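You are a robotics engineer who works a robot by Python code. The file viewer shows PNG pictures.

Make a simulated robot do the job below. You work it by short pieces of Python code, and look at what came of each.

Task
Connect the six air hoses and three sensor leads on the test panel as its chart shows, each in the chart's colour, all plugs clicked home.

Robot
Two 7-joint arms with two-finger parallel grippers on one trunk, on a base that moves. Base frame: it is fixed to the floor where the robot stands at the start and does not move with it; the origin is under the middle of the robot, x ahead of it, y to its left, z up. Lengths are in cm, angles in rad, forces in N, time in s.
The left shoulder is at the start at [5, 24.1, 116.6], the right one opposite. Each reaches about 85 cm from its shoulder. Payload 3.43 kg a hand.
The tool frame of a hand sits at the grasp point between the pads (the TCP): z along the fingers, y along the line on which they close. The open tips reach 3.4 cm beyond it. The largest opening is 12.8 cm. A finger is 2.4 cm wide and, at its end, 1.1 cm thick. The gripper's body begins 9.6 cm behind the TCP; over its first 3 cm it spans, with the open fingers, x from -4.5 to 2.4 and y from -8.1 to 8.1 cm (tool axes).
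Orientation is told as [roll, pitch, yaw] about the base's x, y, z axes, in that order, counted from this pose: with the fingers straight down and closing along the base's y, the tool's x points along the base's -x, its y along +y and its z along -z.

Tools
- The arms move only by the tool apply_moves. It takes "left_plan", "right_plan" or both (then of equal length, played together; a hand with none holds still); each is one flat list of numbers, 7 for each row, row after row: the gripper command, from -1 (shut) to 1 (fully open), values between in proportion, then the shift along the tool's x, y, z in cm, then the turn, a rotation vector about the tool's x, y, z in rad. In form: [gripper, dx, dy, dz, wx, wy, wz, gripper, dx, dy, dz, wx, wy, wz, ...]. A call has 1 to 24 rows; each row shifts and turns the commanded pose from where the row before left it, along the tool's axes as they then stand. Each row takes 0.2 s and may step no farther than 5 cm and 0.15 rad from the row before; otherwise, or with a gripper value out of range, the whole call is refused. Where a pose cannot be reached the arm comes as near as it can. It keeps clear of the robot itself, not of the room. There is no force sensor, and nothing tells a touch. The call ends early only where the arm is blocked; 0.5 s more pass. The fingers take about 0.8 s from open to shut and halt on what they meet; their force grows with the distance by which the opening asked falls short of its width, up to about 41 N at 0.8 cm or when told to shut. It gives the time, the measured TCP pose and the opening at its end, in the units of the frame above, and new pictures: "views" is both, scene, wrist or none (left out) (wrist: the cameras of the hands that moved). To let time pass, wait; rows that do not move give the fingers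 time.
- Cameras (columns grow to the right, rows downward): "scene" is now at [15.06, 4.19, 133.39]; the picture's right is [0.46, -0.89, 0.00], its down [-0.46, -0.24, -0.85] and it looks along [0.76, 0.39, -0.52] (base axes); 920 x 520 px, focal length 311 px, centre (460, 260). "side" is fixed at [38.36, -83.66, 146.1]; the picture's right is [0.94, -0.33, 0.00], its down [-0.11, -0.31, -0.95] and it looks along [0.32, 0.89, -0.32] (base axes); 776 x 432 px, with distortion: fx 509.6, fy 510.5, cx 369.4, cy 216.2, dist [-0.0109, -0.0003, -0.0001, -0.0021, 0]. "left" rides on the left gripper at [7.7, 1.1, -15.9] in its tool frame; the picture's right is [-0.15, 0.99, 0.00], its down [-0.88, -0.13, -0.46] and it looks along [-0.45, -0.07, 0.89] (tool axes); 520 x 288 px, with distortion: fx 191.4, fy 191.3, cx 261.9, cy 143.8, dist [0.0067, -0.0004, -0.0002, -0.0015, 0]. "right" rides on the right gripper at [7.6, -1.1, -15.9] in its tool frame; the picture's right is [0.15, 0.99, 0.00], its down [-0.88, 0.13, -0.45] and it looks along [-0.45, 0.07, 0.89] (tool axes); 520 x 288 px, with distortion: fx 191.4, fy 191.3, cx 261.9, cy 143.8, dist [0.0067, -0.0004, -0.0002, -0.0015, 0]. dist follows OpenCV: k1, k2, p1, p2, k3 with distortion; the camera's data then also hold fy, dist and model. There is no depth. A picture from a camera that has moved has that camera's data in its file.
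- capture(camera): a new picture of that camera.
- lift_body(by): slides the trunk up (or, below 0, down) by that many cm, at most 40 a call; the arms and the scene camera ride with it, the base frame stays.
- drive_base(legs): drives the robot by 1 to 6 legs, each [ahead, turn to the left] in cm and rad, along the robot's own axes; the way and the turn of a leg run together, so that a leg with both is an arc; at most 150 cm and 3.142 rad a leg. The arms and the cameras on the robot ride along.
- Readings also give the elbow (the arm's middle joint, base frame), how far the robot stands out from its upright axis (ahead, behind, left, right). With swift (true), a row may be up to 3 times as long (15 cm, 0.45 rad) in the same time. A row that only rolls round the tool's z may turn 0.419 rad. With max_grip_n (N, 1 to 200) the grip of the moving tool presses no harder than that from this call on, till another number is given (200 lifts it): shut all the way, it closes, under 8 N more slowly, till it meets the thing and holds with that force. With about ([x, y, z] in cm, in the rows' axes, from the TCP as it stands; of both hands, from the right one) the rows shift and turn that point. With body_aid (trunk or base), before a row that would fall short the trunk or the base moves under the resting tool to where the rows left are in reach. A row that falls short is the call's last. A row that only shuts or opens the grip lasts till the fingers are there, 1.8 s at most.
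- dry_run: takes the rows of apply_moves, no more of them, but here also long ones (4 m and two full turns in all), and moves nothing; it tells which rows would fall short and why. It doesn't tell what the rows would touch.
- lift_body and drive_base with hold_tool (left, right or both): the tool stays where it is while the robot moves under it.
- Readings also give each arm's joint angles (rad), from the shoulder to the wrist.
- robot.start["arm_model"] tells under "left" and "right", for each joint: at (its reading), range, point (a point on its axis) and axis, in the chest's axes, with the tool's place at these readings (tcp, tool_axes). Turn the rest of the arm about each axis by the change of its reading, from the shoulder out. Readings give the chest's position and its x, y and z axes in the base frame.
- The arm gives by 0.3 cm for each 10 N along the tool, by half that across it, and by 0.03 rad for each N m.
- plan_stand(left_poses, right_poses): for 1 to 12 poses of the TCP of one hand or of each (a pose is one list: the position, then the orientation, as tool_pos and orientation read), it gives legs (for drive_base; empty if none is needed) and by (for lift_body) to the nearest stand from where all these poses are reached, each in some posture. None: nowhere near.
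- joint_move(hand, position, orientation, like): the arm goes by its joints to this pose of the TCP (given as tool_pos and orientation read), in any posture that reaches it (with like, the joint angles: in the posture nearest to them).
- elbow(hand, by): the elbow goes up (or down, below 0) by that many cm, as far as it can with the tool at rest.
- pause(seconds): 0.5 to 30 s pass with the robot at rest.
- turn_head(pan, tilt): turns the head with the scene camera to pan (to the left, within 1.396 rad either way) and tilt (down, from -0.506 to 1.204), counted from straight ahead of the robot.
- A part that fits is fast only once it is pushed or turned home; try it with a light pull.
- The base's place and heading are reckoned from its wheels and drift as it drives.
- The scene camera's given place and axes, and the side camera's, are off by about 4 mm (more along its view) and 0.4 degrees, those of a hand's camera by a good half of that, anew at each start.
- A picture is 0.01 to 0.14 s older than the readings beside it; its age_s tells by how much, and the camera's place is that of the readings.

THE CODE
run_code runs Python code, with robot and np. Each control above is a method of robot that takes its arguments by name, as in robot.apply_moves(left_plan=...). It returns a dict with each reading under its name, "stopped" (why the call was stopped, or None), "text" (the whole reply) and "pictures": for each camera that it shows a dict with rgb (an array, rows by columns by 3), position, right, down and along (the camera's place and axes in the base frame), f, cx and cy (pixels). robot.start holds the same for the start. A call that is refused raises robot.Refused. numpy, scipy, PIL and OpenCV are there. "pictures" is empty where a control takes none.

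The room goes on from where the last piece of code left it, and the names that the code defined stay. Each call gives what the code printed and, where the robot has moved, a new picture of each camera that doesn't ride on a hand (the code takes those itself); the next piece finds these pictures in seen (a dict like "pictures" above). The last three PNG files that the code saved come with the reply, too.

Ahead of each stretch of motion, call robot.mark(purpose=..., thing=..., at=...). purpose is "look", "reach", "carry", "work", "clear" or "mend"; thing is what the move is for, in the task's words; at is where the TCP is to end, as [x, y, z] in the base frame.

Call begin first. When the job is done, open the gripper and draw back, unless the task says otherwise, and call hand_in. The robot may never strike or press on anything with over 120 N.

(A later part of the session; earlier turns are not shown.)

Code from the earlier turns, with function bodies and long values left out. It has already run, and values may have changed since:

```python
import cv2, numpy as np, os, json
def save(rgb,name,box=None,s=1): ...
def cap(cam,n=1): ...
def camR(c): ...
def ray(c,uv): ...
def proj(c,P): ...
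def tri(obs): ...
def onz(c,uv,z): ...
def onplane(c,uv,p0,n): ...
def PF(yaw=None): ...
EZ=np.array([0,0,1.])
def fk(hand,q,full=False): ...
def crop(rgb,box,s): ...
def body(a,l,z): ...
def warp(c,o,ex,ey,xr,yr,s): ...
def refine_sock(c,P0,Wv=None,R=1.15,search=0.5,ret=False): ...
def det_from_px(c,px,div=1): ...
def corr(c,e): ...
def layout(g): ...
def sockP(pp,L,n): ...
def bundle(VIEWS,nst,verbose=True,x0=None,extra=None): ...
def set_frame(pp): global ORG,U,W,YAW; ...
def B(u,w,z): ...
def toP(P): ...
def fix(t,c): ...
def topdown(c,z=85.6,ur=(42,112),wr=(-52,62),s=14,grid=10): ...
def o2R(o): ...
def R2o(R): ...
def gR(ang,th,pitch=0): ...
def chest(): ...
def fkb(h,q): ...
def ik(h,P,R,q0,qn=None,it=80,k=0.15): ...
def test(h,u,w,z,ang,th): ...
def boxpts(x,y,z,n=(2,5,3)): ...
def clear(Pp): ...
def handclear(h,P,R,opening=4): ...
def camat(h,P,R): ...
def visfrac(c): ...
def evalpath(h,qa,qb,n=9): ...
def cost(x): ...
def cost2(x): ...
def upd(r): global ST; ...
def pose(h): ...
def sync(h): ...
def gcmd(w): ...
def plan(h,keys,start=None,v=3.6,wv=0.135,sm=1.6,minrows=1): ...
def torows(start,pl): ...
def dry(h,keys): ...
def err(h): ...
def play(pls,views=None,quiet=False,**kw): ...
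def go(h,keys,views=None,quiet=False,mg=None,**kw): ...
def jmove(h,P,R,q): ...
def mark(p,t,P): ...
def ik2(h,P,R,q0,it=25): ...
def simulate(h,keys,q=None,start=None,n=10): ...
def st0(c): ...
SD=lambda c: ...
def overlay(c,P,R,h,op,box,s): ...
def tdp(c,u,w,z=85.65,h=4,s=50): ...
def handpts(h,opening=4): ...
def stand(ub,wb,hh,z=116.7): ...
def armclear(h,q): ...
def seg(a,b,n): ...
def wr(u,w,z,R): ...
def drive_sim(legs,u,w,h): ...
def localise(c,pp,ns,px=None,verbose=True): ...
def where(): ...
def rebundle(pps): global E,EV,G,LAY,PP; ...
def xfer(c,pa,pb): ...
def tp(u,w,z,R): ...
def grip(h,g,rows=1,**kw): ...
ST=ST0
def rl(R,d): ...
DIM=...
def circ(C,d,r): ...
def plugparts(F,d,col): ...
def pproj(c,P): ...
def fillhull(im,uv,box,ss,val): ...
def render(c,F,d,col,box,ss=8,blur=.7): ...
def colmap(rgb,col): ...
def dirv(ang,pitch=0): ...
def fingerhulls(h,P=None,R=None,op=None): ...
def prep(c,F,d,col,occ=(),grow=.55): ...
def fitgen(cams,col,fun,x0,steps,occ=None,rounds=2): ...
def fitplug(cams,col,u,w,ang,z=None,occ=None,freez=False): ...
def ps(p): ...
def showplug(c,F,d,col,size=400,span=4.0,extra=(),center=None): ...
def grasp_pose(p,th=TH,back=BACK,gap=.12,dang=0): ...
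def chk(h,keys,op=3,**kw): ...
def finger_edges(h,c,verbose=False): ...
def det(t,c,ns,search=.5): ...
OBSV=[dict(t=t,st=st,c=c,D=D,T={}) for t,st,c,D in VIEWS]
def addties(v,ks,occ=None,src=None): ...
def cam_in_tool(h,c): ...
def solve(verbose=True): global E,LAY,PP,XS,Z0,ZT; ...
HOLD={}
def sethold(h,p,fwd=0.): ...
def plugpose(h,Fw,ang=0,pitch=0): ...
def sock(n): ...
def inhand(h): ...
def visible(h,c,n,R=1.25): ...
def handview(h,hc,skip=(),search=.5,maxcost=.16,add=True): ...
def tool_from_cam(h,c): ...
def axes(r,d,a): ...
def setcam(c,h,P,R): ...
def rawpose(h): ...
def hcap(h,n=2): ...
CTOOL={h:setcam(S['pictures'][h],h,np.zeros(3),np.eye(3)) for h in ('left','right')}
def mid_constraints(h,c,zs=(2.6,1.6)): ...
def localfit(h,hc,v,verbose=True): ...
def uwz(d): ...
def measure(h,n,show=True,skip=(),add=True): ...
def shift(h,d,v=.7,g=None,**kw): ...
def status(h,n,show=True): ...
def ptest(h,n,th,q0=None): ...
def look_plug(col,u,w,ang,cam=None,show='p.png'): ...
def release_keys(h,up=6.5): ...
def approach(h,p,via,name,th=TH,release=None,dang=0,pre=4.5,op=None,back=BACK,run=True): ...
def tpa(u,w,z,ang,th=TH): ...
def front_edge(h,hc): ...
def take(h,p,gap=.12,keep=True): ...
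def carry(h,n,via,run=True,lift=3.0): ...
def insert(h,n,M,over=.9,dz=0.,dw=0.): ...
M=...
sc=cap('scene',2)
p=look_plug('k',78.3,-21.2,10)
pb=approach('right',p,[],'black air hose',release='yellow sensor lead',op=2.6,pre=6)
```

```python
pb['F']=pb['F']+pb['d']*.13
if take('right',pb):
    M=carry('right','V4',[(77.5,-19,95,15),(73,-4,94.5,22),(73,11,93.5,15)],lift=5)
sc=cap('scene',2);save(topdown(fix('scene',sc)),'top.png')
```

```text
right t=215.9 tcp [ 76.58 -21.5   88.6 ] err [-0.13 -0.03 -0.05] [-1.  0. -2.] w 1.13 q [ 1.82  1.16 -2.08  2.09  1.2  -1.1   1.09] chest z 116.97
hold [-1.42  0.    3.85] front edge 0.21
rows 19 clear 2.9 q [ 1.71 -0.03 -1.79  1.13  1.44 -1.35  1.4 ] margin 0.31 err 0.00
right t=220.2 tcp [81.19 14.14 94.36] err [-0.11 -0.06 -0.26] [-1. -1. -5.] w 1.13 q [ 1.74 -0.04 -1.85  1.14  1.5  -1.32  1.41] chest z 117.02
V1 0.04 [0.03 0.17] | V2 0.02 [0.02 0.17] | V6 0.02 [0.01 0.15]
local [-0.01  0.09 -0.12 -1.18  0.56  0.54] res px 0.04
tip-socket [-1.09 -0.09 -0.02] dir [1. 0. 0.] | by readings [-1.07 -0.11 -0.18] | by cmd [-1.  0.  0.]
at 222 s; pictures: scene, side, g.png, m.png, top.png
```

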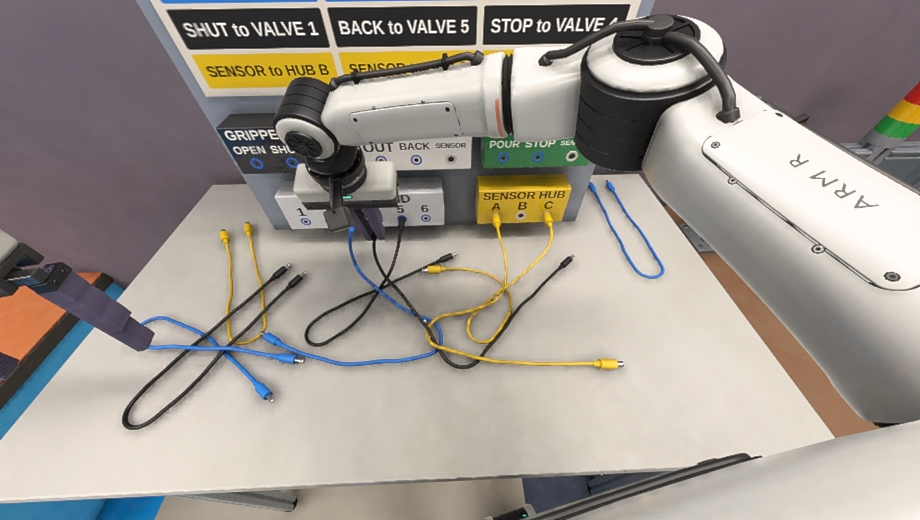

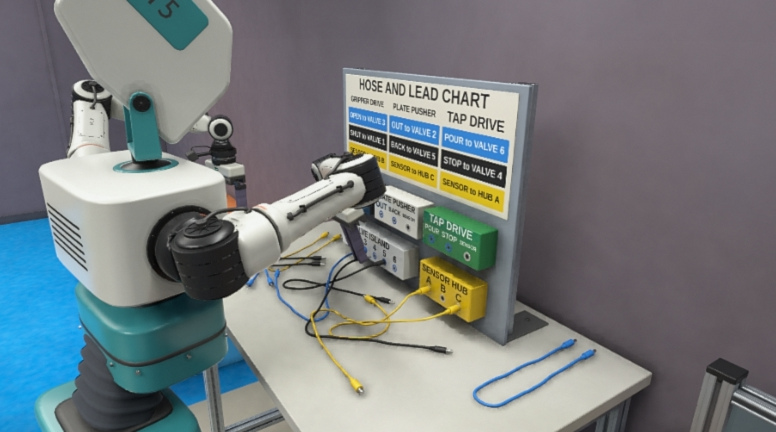

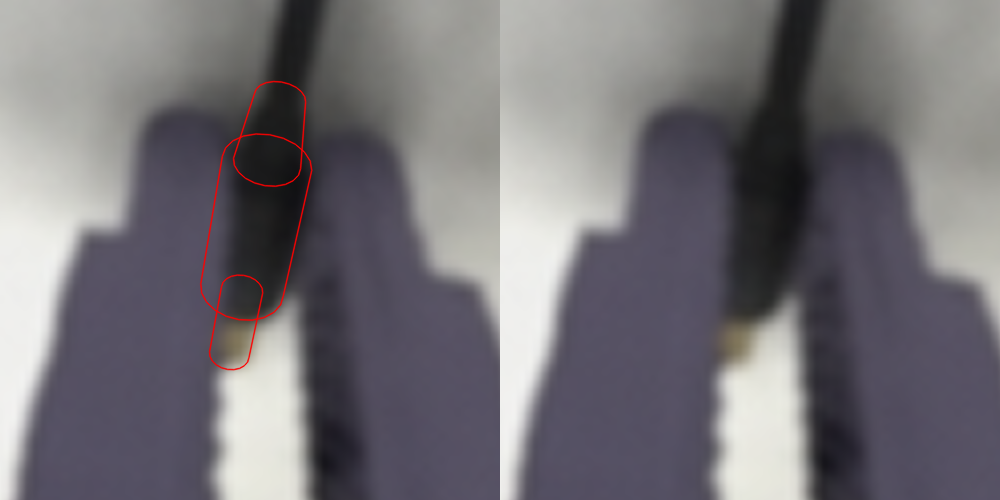

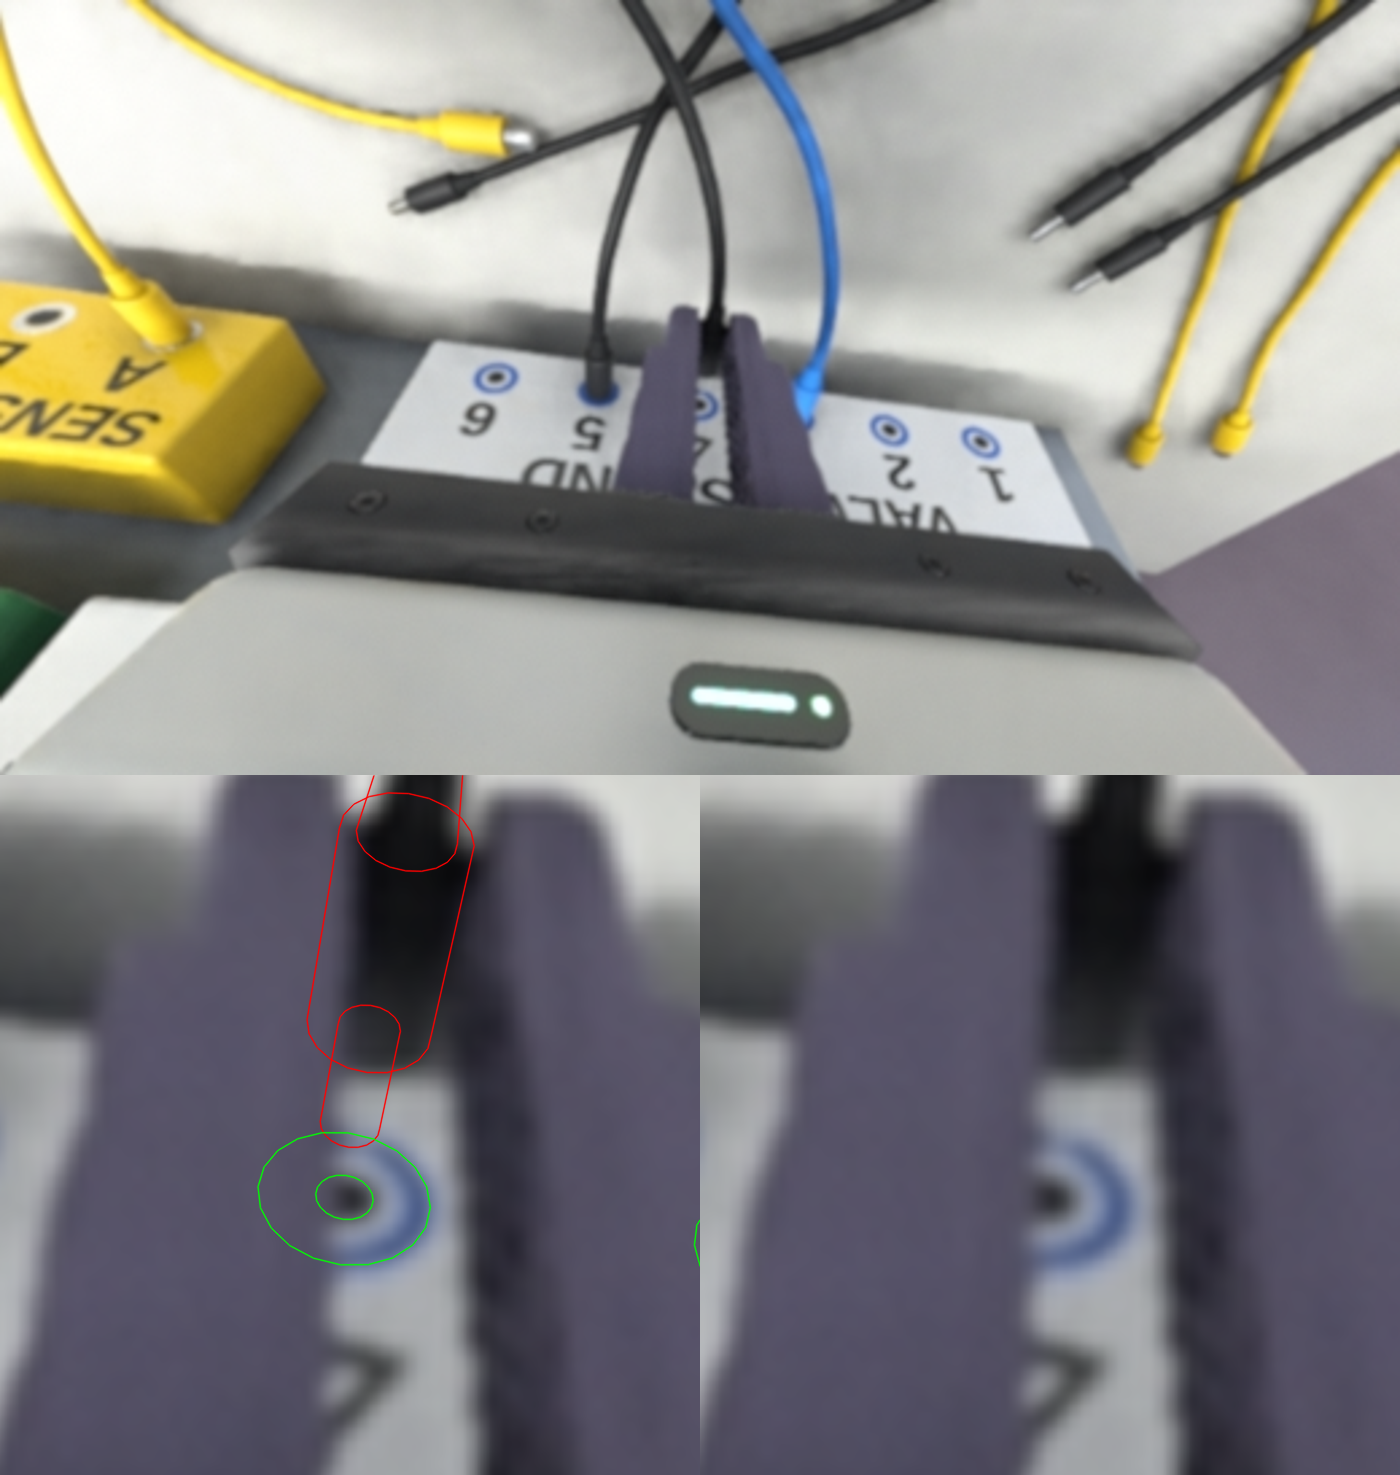

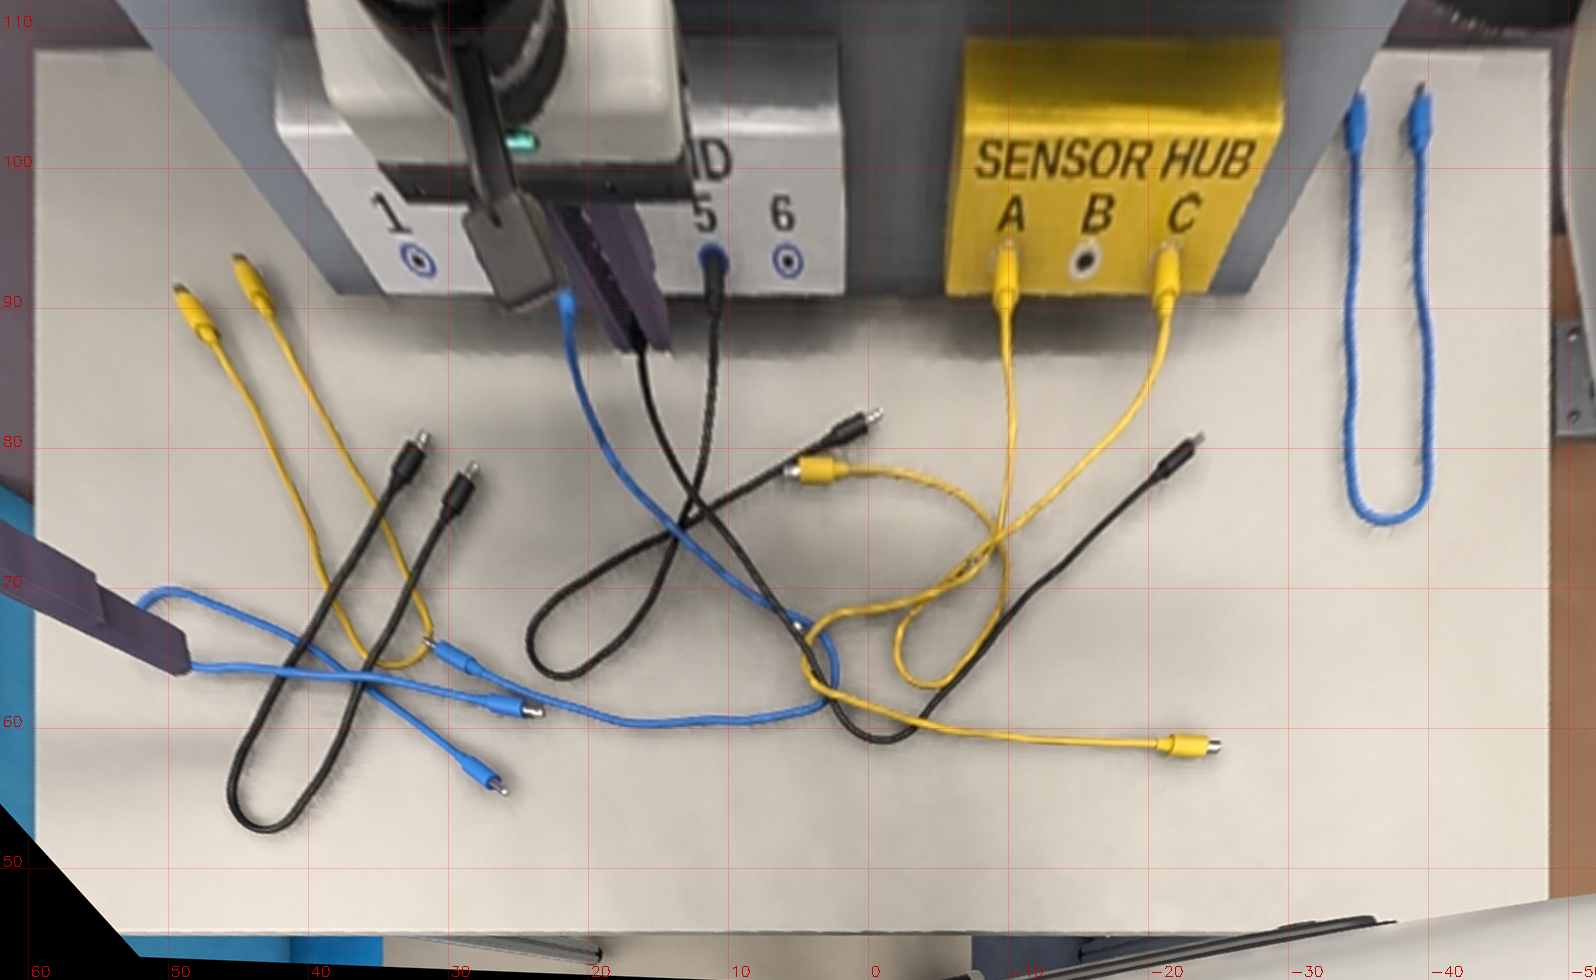

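```python
ok=insert('right','V4',M)
sc=cap('scene',2);csc=fix('scene',sc);save(topdown(csc,ur=(50,92),wr=(-30,30),s=26,grid=5),'top.png')
```

```text
V1 0.05 [ 0.06 -0.  ] | V2 0.03 [ 0.03 -0.01] | V6 0.01 [-0.05 -0.02]
F-socket seen [ 0.06 -0.03 -0.11] read [ 0.13 -0.02 -0.17] cmd [0.99 0.09 0.02] rot err [ 5. 12. -2.]
V1 0.04 [0.11 0.08] | V2 0.03 [0.08 0.08] | V6 0.01 [0.01 0.05]
F-socket seen [ 0.06 -0.03 -0.12] read [ 0.12 -0.08 -0.25] cmd [-0.25  0.09  0.02] rot err [ -1. -10.   1.]
V4 HOME AND HOLDS width 1.13
at 225 s; pictures: scene, side, i.png, top.png
```

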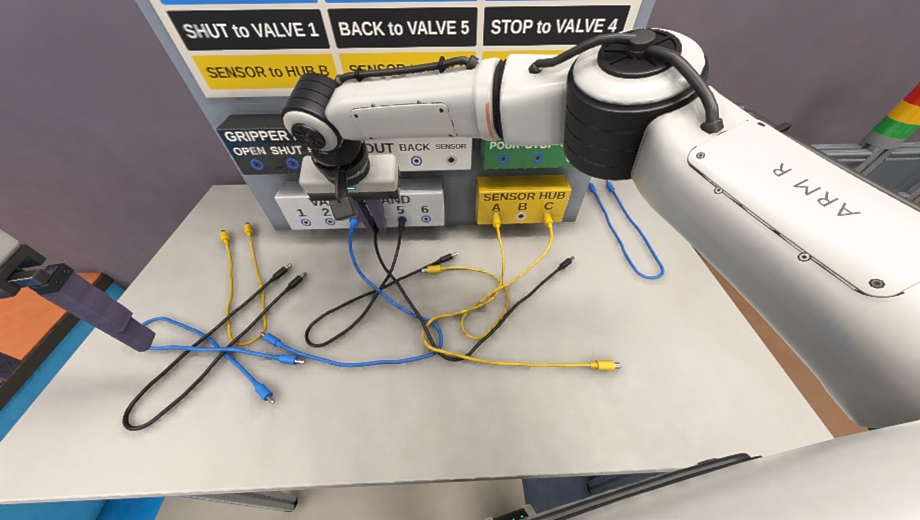

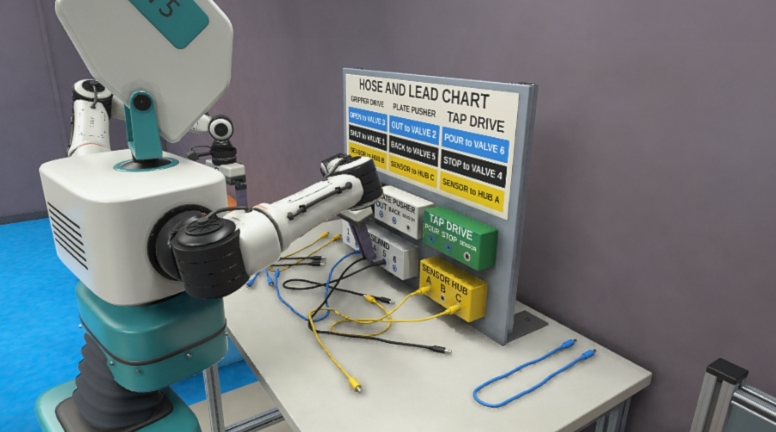

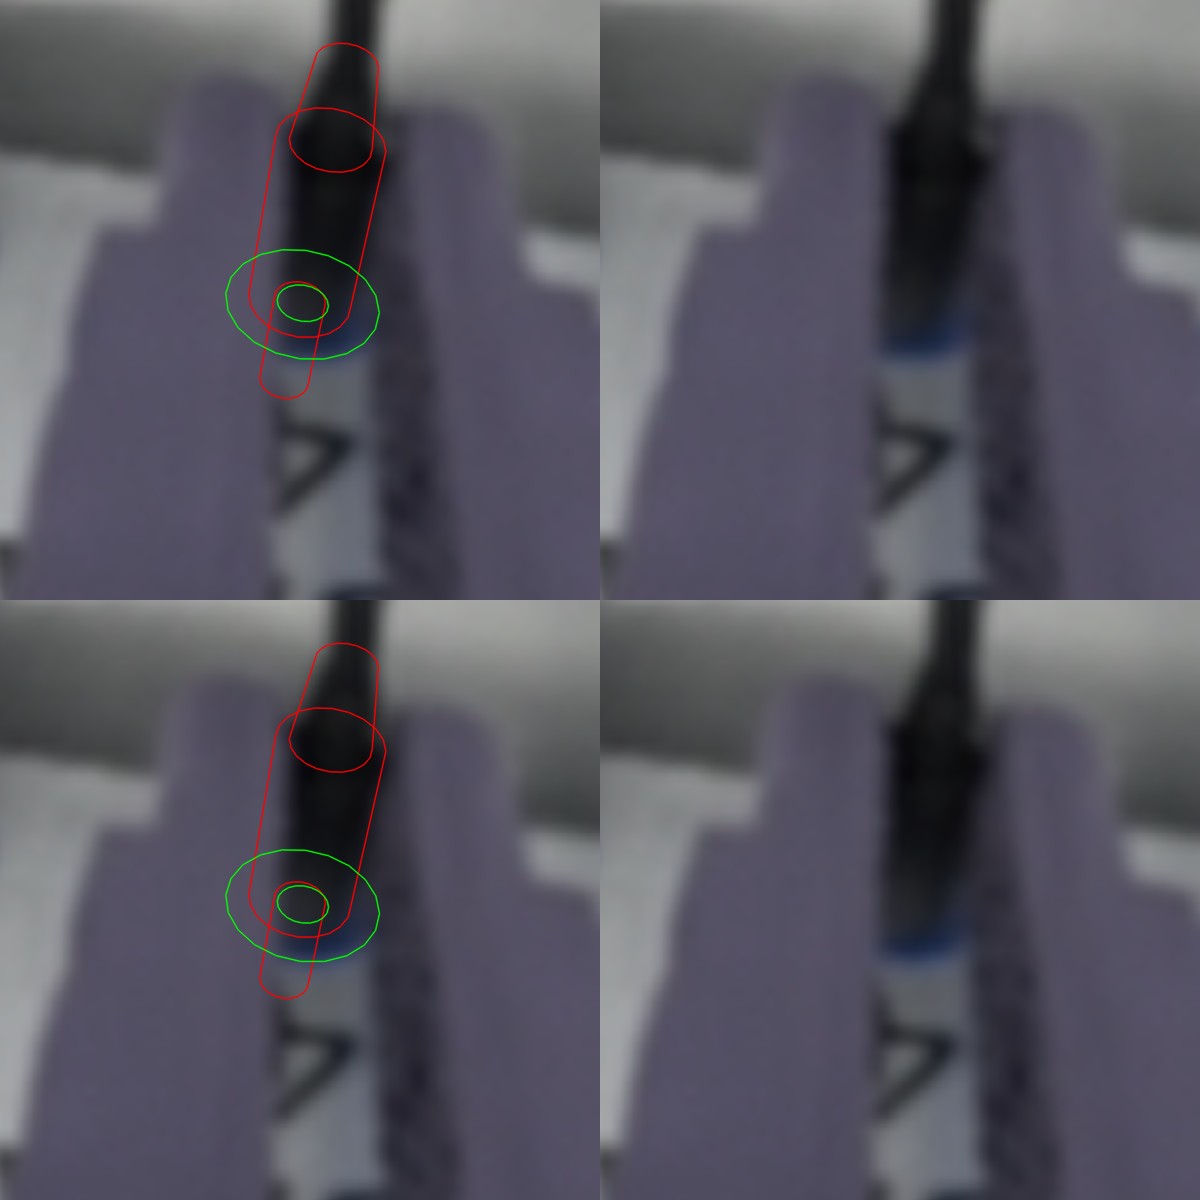

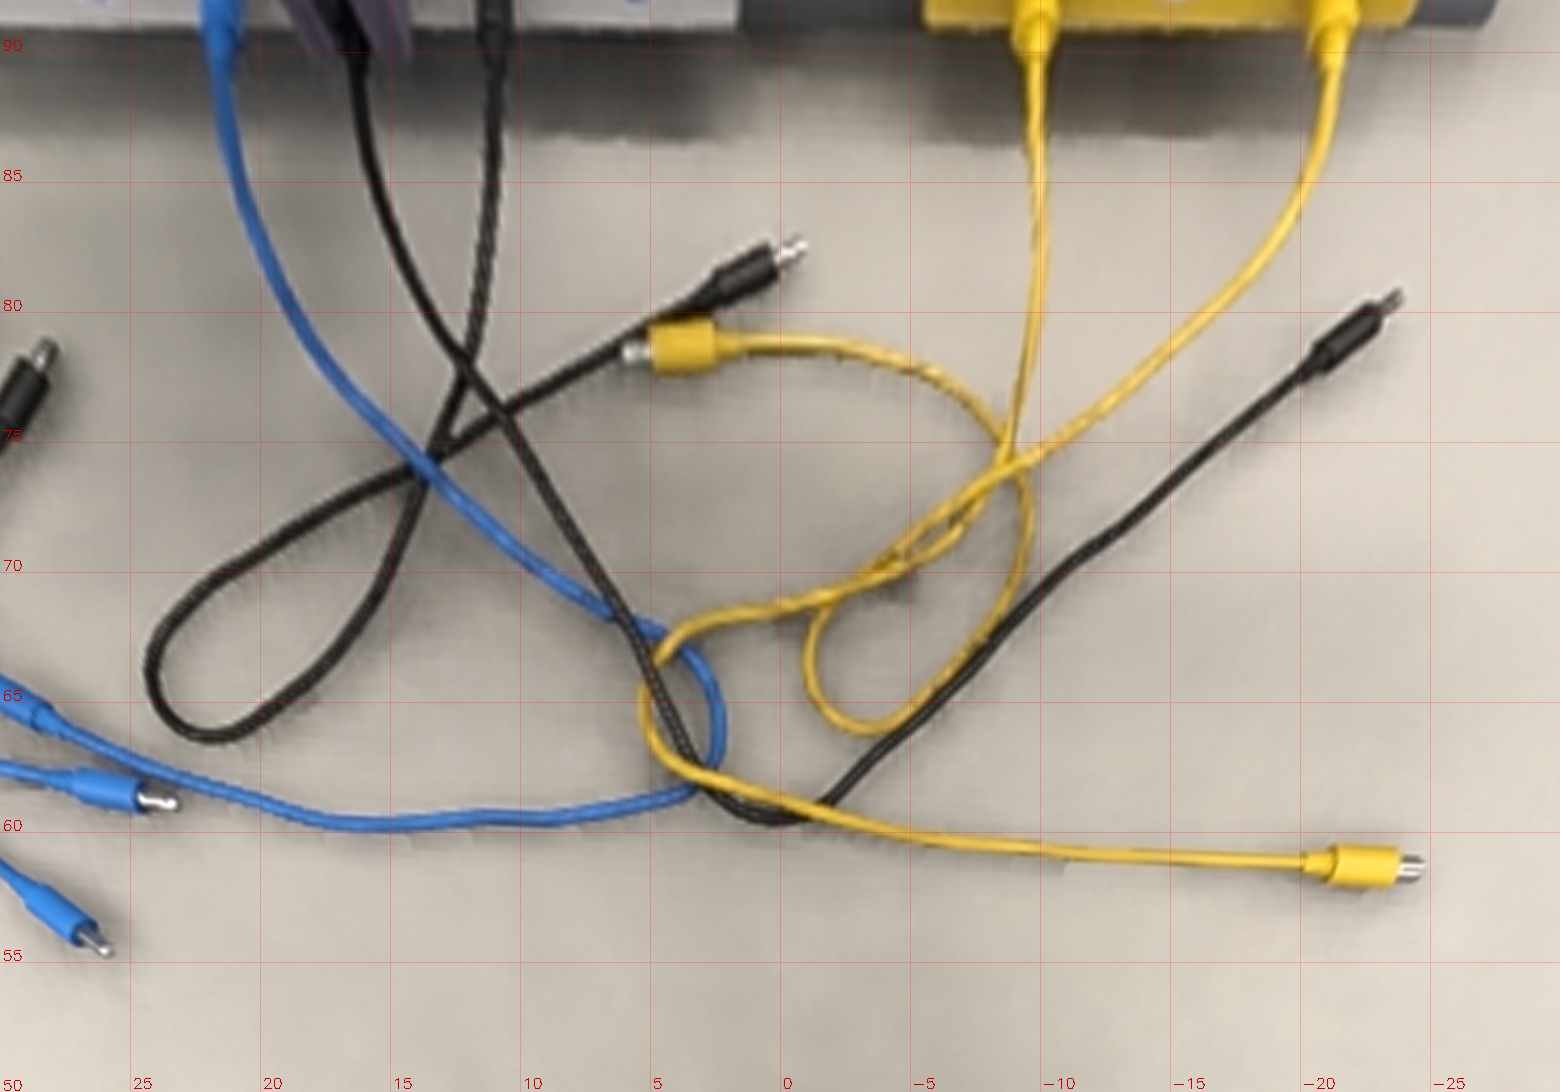

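```python
pk=look_plug('k',81.3,1.3,-62,cam=csc,show=None);py=look_plug('y',78.6,3.7,90,cam=csc,show=None)
save(np.hstack([showplug(csc,q['F'],q['d'],q['col'],600,5) for q in (pk,py)]),'p.png')
for th in (20,28,35):
  for dang in (0,10,20,30):
    P,R=grasp_pose(pk,th,1.3,dang=dang);q,mm,em=simulate('right',[(P,R)])
    print(th,dang,'clear %.2f %.2f'%(handclear('right',P,R,2.4),handclear('right',P+EZ*5,R,2.4)),q,'%.2f %.2f arm %.1f'%(mm,em,armclear('right',q)))
```

```text
scene k u=81.26 w=1.43 z=85.52 ang=-61.1 score=0.923
scene y u=78.66 w=3.67 z=85.67 ang=89.6 score=0.951
20 0 clear 1.06 0.70 [ 1.62  0.07 -1.88  1.14  1.49 -1.56  2.35] 0.35 0.00 arm 4.8
20 10 clear 1.83 1.65 [ 1.65  0.11 -1.91  1.24  1.47 -1.5   2.24] 0.35 0.00 arm 6.1
20 20 clear 2.82 2.70 [ 1.67  0.15 -1.93  1.33  1.45 -1.44  2.13] 0.36 0.00 arm 7.3
20 30 clear 3.71 3.14 [ 1.69  0.2  -1.94  1.42  1.41 -1.38  2.01] 0.36 0.00 arm 8.2
28 0 clear 1.65 1.57 [ 1.62 -0.03 -1.93  1.08  1.45 -1.63  2.39] 0.34 0.00 arm 6.4
28 10 clear 2.82 2.78 [ 1.63  0.03 -1.93  1.22  1.39 -1.58  2.31] 0.35 0.00 arm 8.3
28 20 clear 3.62 2.98 [ 1.67  0.08 -1.97  1.35  1.36 -1.5   2.23] 0.35 0.00 arm 9.8
28 30 clear 4.10 3.19 [ 1.71  0.13 -2.    1.47  1.32 -1.42  2.14] 0.36 0.00 arm 11.1
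35 0 clear 2.30 2.30 [ 1.6  -0.13 -1.99  1.    1.42 -1.68  2.4 ] 0.28 0.00 arm 7.8
35 10 clear 3.44 2.88 [ 1.63 -0.05 -1.98  1.19  1.34 -1.63  2.36] 0.34 0.00 arm 10.0
35 20 clear 3.92 3.04 [ 1.65  0.02 -1.99  1.35  1.27 -1.58  2.3 ] 0.35 0.00 arm 12.0
35 30 clear 4.44 3.26 [ 1.71  0.07 -2.04  1.49  1.24 -1.48  2.24] 0.36 0.00 arm 13.5
at 225 s; pictures: p.png
```

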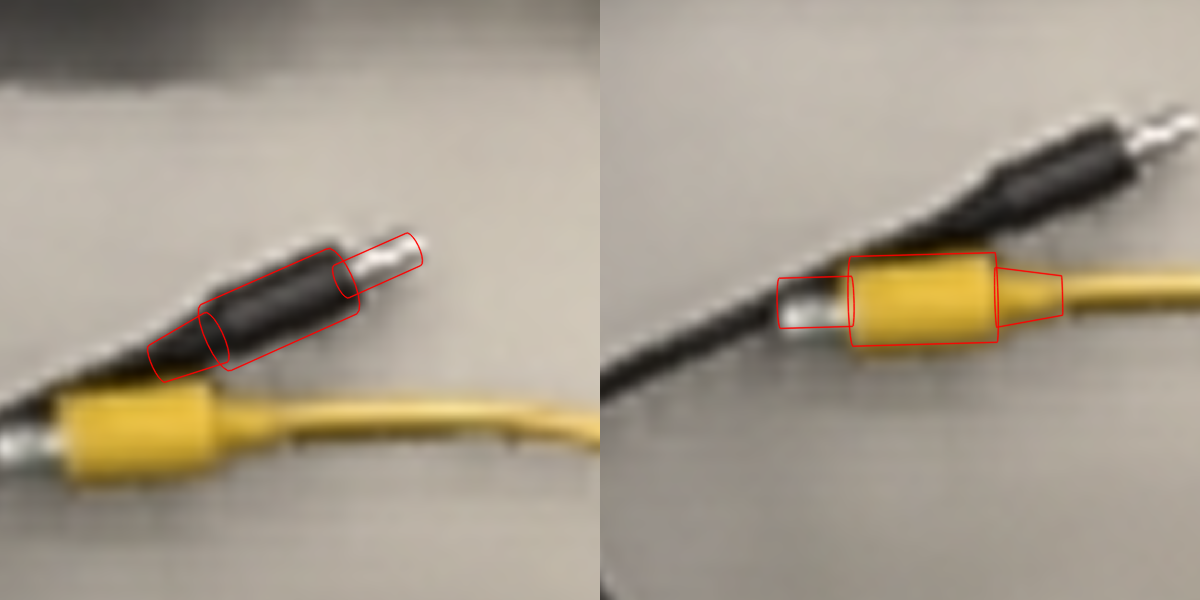

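```python
def take(h,p,gap=.12,keep=True,side=0.,via=None):
    p=dict(p);d=dirv(p['ang']+p['dang'],p.get('pitch',0));p['F']=p['F']+np.cross(EZ,dirv(p['ang']+p['dang']))*side
    Pg,Rg=grasp_pose(p,p['th'],p['back'],gap,p['dang'])
    go(h,([(Pg+v,Rg,None,1.7) for v in via] if via is not None else [])+[(Pg,Rg,None,1.7 if via is None else 1.2)],quiet=True,sm=1.6 if via is None else 1.0);grip(h,-1)
    hc=hcap(h);P,R=pose(h);P=(P+2*Pg)/3;R=Rg
    F=p['F']-p['d']*1.2+d*1.2
    Ft=R.T@(F-P);Ft[1]=0;dt=R.T@d;dt[1]=0;dt/=np.linalg.norm(dt)
    HOLD[h]=dict(F=Ft,d=dt,col=p['col'],th=np.degrees(np.arctan2(dt[2],-dt[0])),name=p['name'])
    e=front_edge(h,hc);print('hold',Ft,'front edge %.2f'%e)
    if abs(e)<.45: HOLD[h]['F']=Ft+dt*e*.7
    c=fix(h,hc);ct=dict(fix(h,CTOOL[h]),rgb=hc['rgb'])
    save(np.hstack([showplug(ct,HOLD[h]['F'],dt,p['col'],500,3.5),showplug(ct,HOLD[h]['F']+[0,1e3,0],dt,p['col'],500,3.5,center=HOLD[h]['F']-dt*.8)]),'g.png')
    w=ST[h+'_width'];return abs(w-(2*DIM[p['col']]['r']-.08))<.13
pb=approach('right',pk,[tpa(79,5,95.5,-35)],'black air hose',release='black air hose',op=2.8,dang=12)
```

```text
rows 11 clear 0.9 q [ 1.74  0.09 -1.89  1.28  1.54 -1.54  2.23] margin 0.33 err 0.00
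right t=228.4 tcp [79.34  3.64 92.7 ] err [-0.02 -0.05 -0.18] [ 2. -1.  2.] w 2.83 q [ 1.76  0.09 -1.93  1.28  1.57 -1.52  2.23] chest z 116.93
hand  k u=81.29 w=1.58 z=85.52 ang=-60.8 score=0.871 diff [0.04 0.15 0.  ]
at 228 s; pictures: scene, side, p.png
```

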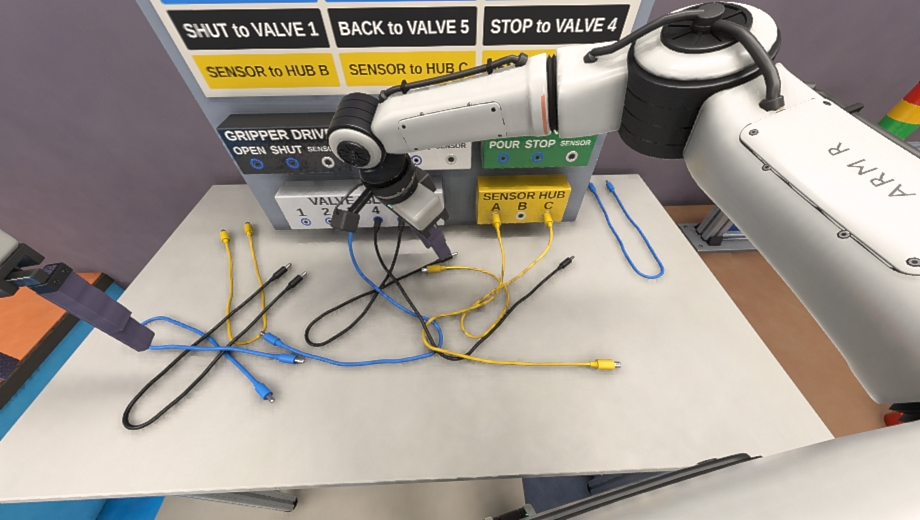

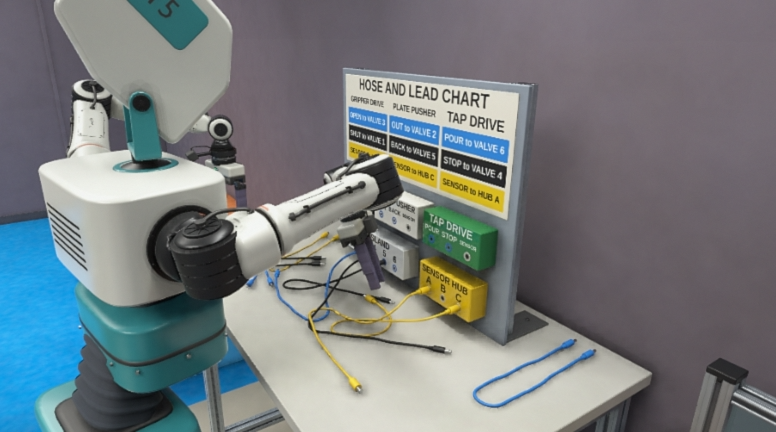

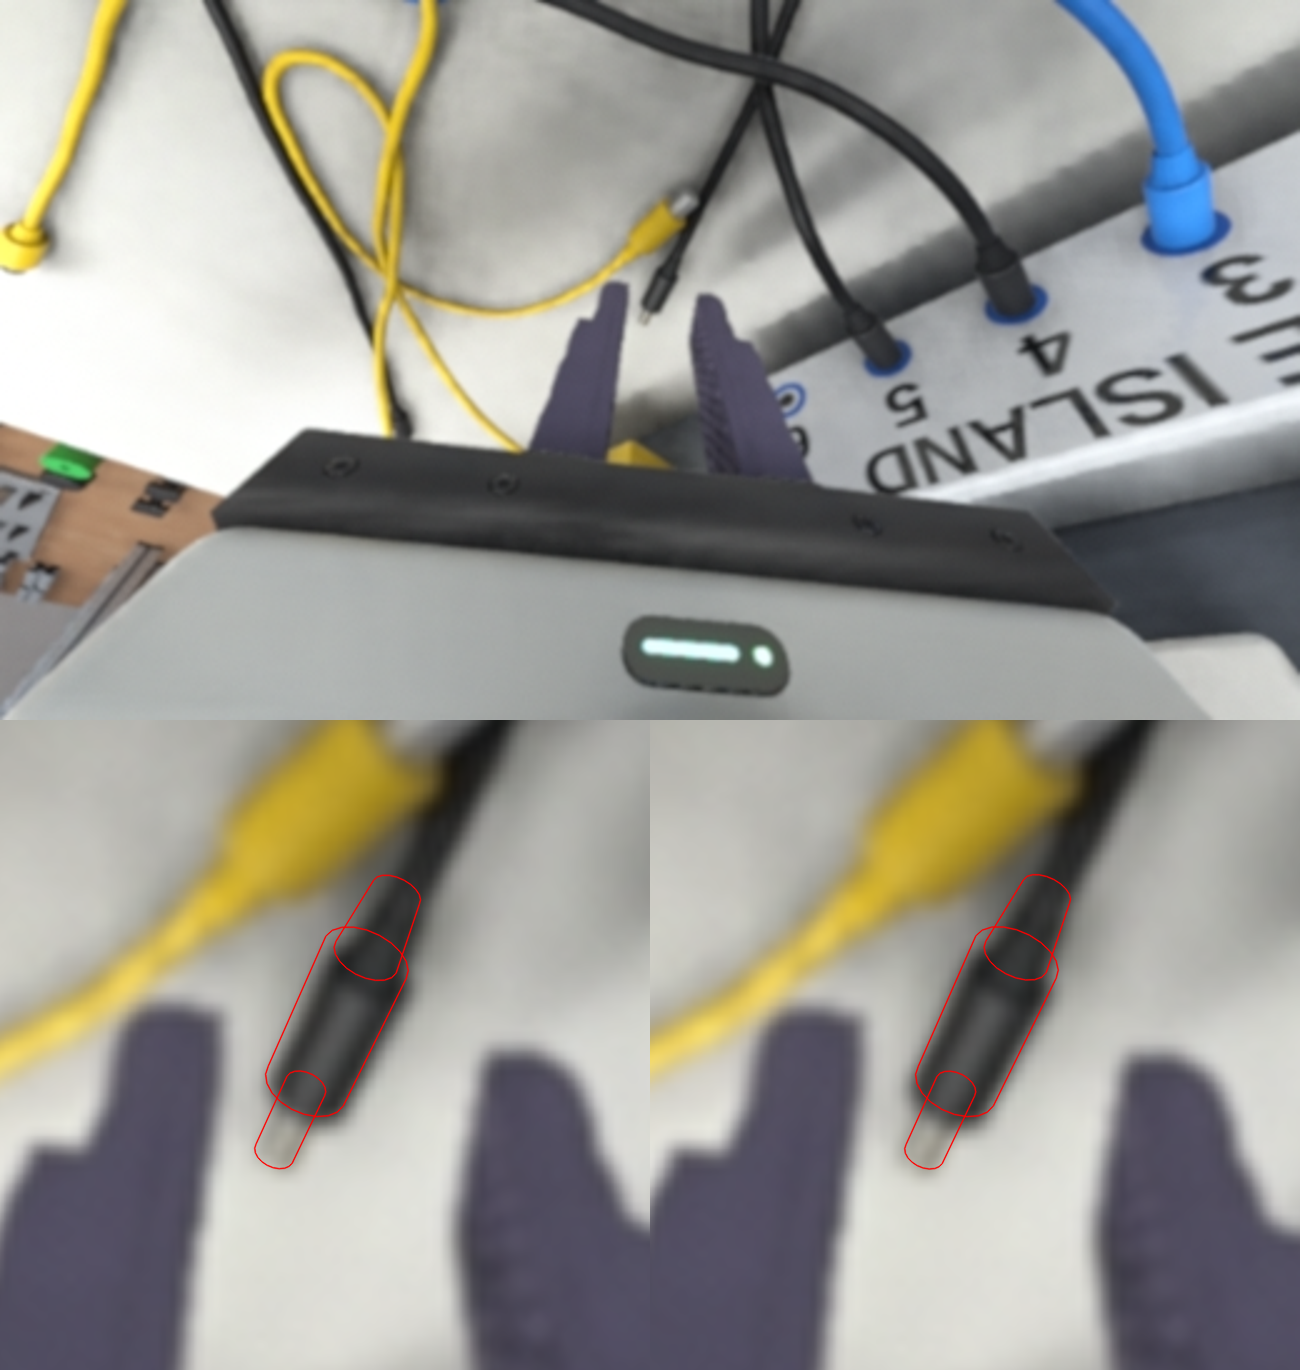

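```python
pb['F']=pb['F']+pb['d']*.25
if take('right',pb,side=.35,via=[EZ*2.2+dirv(-49)*.2]):
    M=carry('right','P2',[(80,2.5,94,-33),(78.5,4.8,101.5,-8)],lift=3)
```

```text
right t=230.5 tcp [80.72  2.67 89.07] err [-0.07 -0.02  0.42] [-2. -5.  1.] w 1.14 q [ 1.7   0.09 -1.98  1.24  1.54 -1.45  2.2 ] chest z 116.86
hold [-1.33  0.    3.98] front edge -0.02
rows 12 clear 2.0 q [ 1.97  0.24 -1.75  1.36  1.63 -1.49  1.32] margin 0.49 err 0.00
right t=233.4 tcp [ 81.34   5.41 107.3 ] err [-0.17 -0.09  0.02] [-1.  2.  4.] w 0.0 q [ 1.96  0.25 -1.74  1.38  1.62 -1.49  1.33] chest z 117.08
G1 0.08 [-0.05  0.06] | G2 0.06 [-0.05  0.06] | G3 0.04 [-0.03  0.05] | P1 0.02 [-0.03  0.06] | P3 0.00 [-0.02  0.03] | T1 0.02 [-0.02  0.01] | T2 0.04 [-0.03  0.  ] | T3 0.11 [-0.05 -0.02] | V1 0.06 [-0.02  0.06] | V2 0.07 [-0.04  0.1 ] | V6 0.06 [-0.01  0.08] | HB 0.02 [-0.01  0.01]
local [-0.02  0.   -0.01 -0.68 -0.05  1.07] res px 0.14
tip-socket [-1.11 -0.13  0.09] dir [ 1. -0. -0.] | by readings [-1.12 -0.11  0.07] | by cmd [-1. -0.  0.]
at 233 s; pictures: scene, side, g.png, m.png
```

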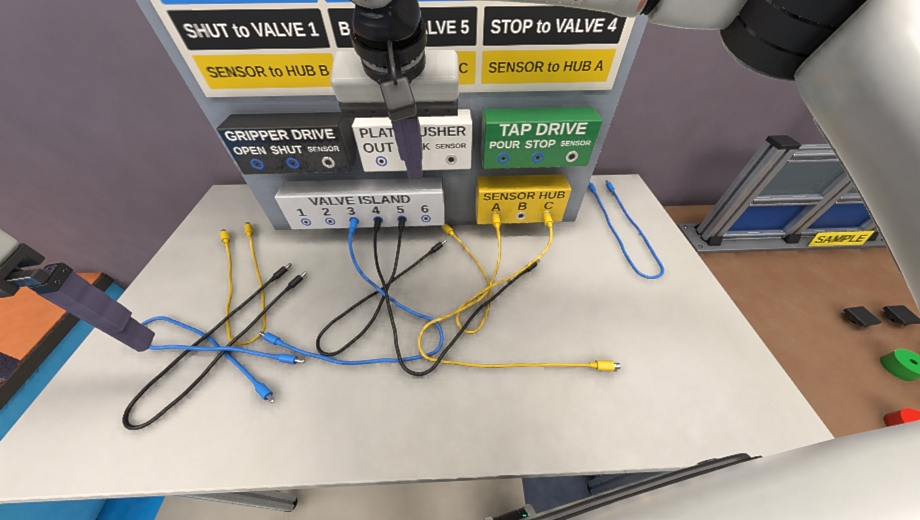

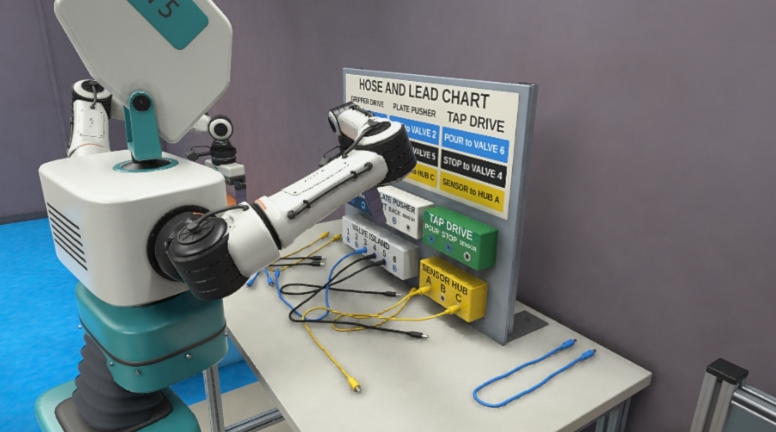

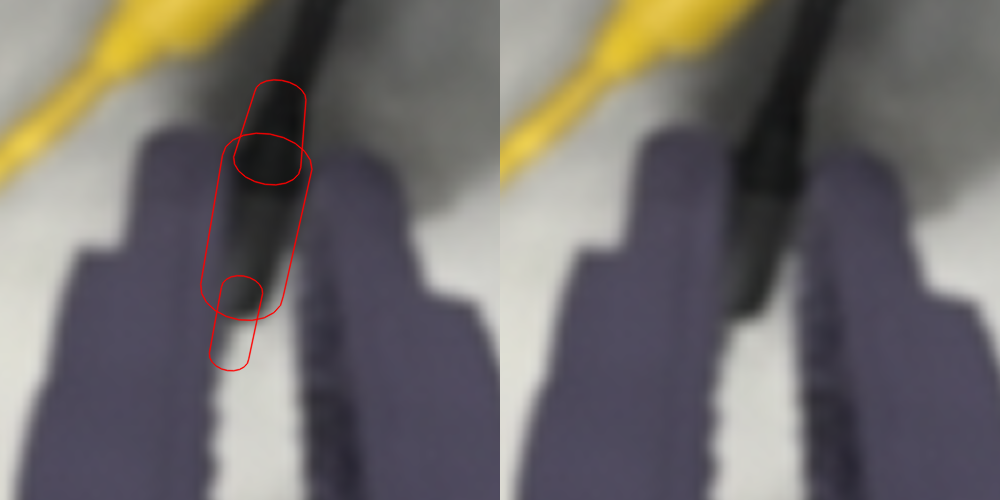

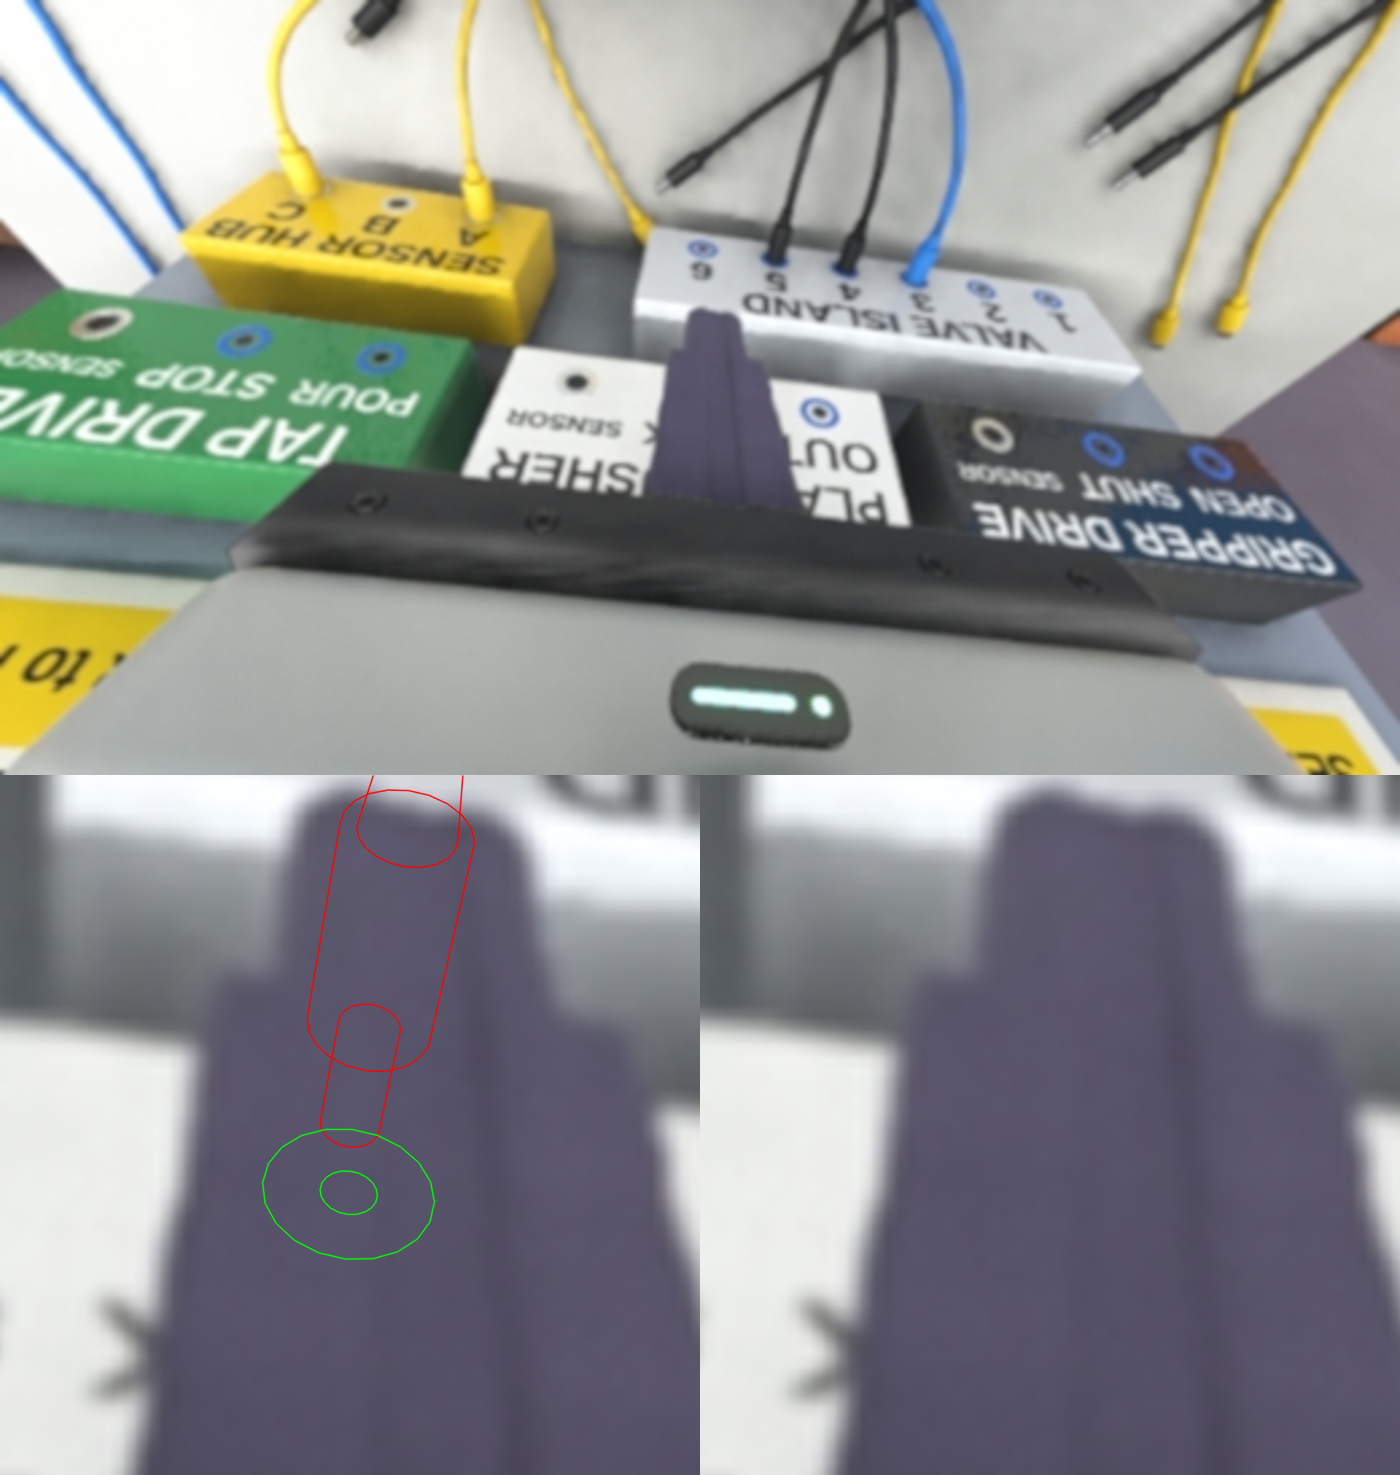

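```python
OBSV[-1]['note']='empty hand'
sc=cap('scene',3);csc=fix('scene',sc);save(topdown(csc,ur=(52,95),wr=(-30,30),s=26,grid=5),'top.png')
hc=hcap('right');ch=fix('right',hc);save(topdown(ch,ur=(76,95),wr=(-22,22),s=34,grid=5),'top2.png')
sd=cap('side',3);save(sd['rgb'],'side.png',box=(270,230,510,400),s=6)
```

```text
at 233 s; pictures: top.png, top2.png, side.png
```

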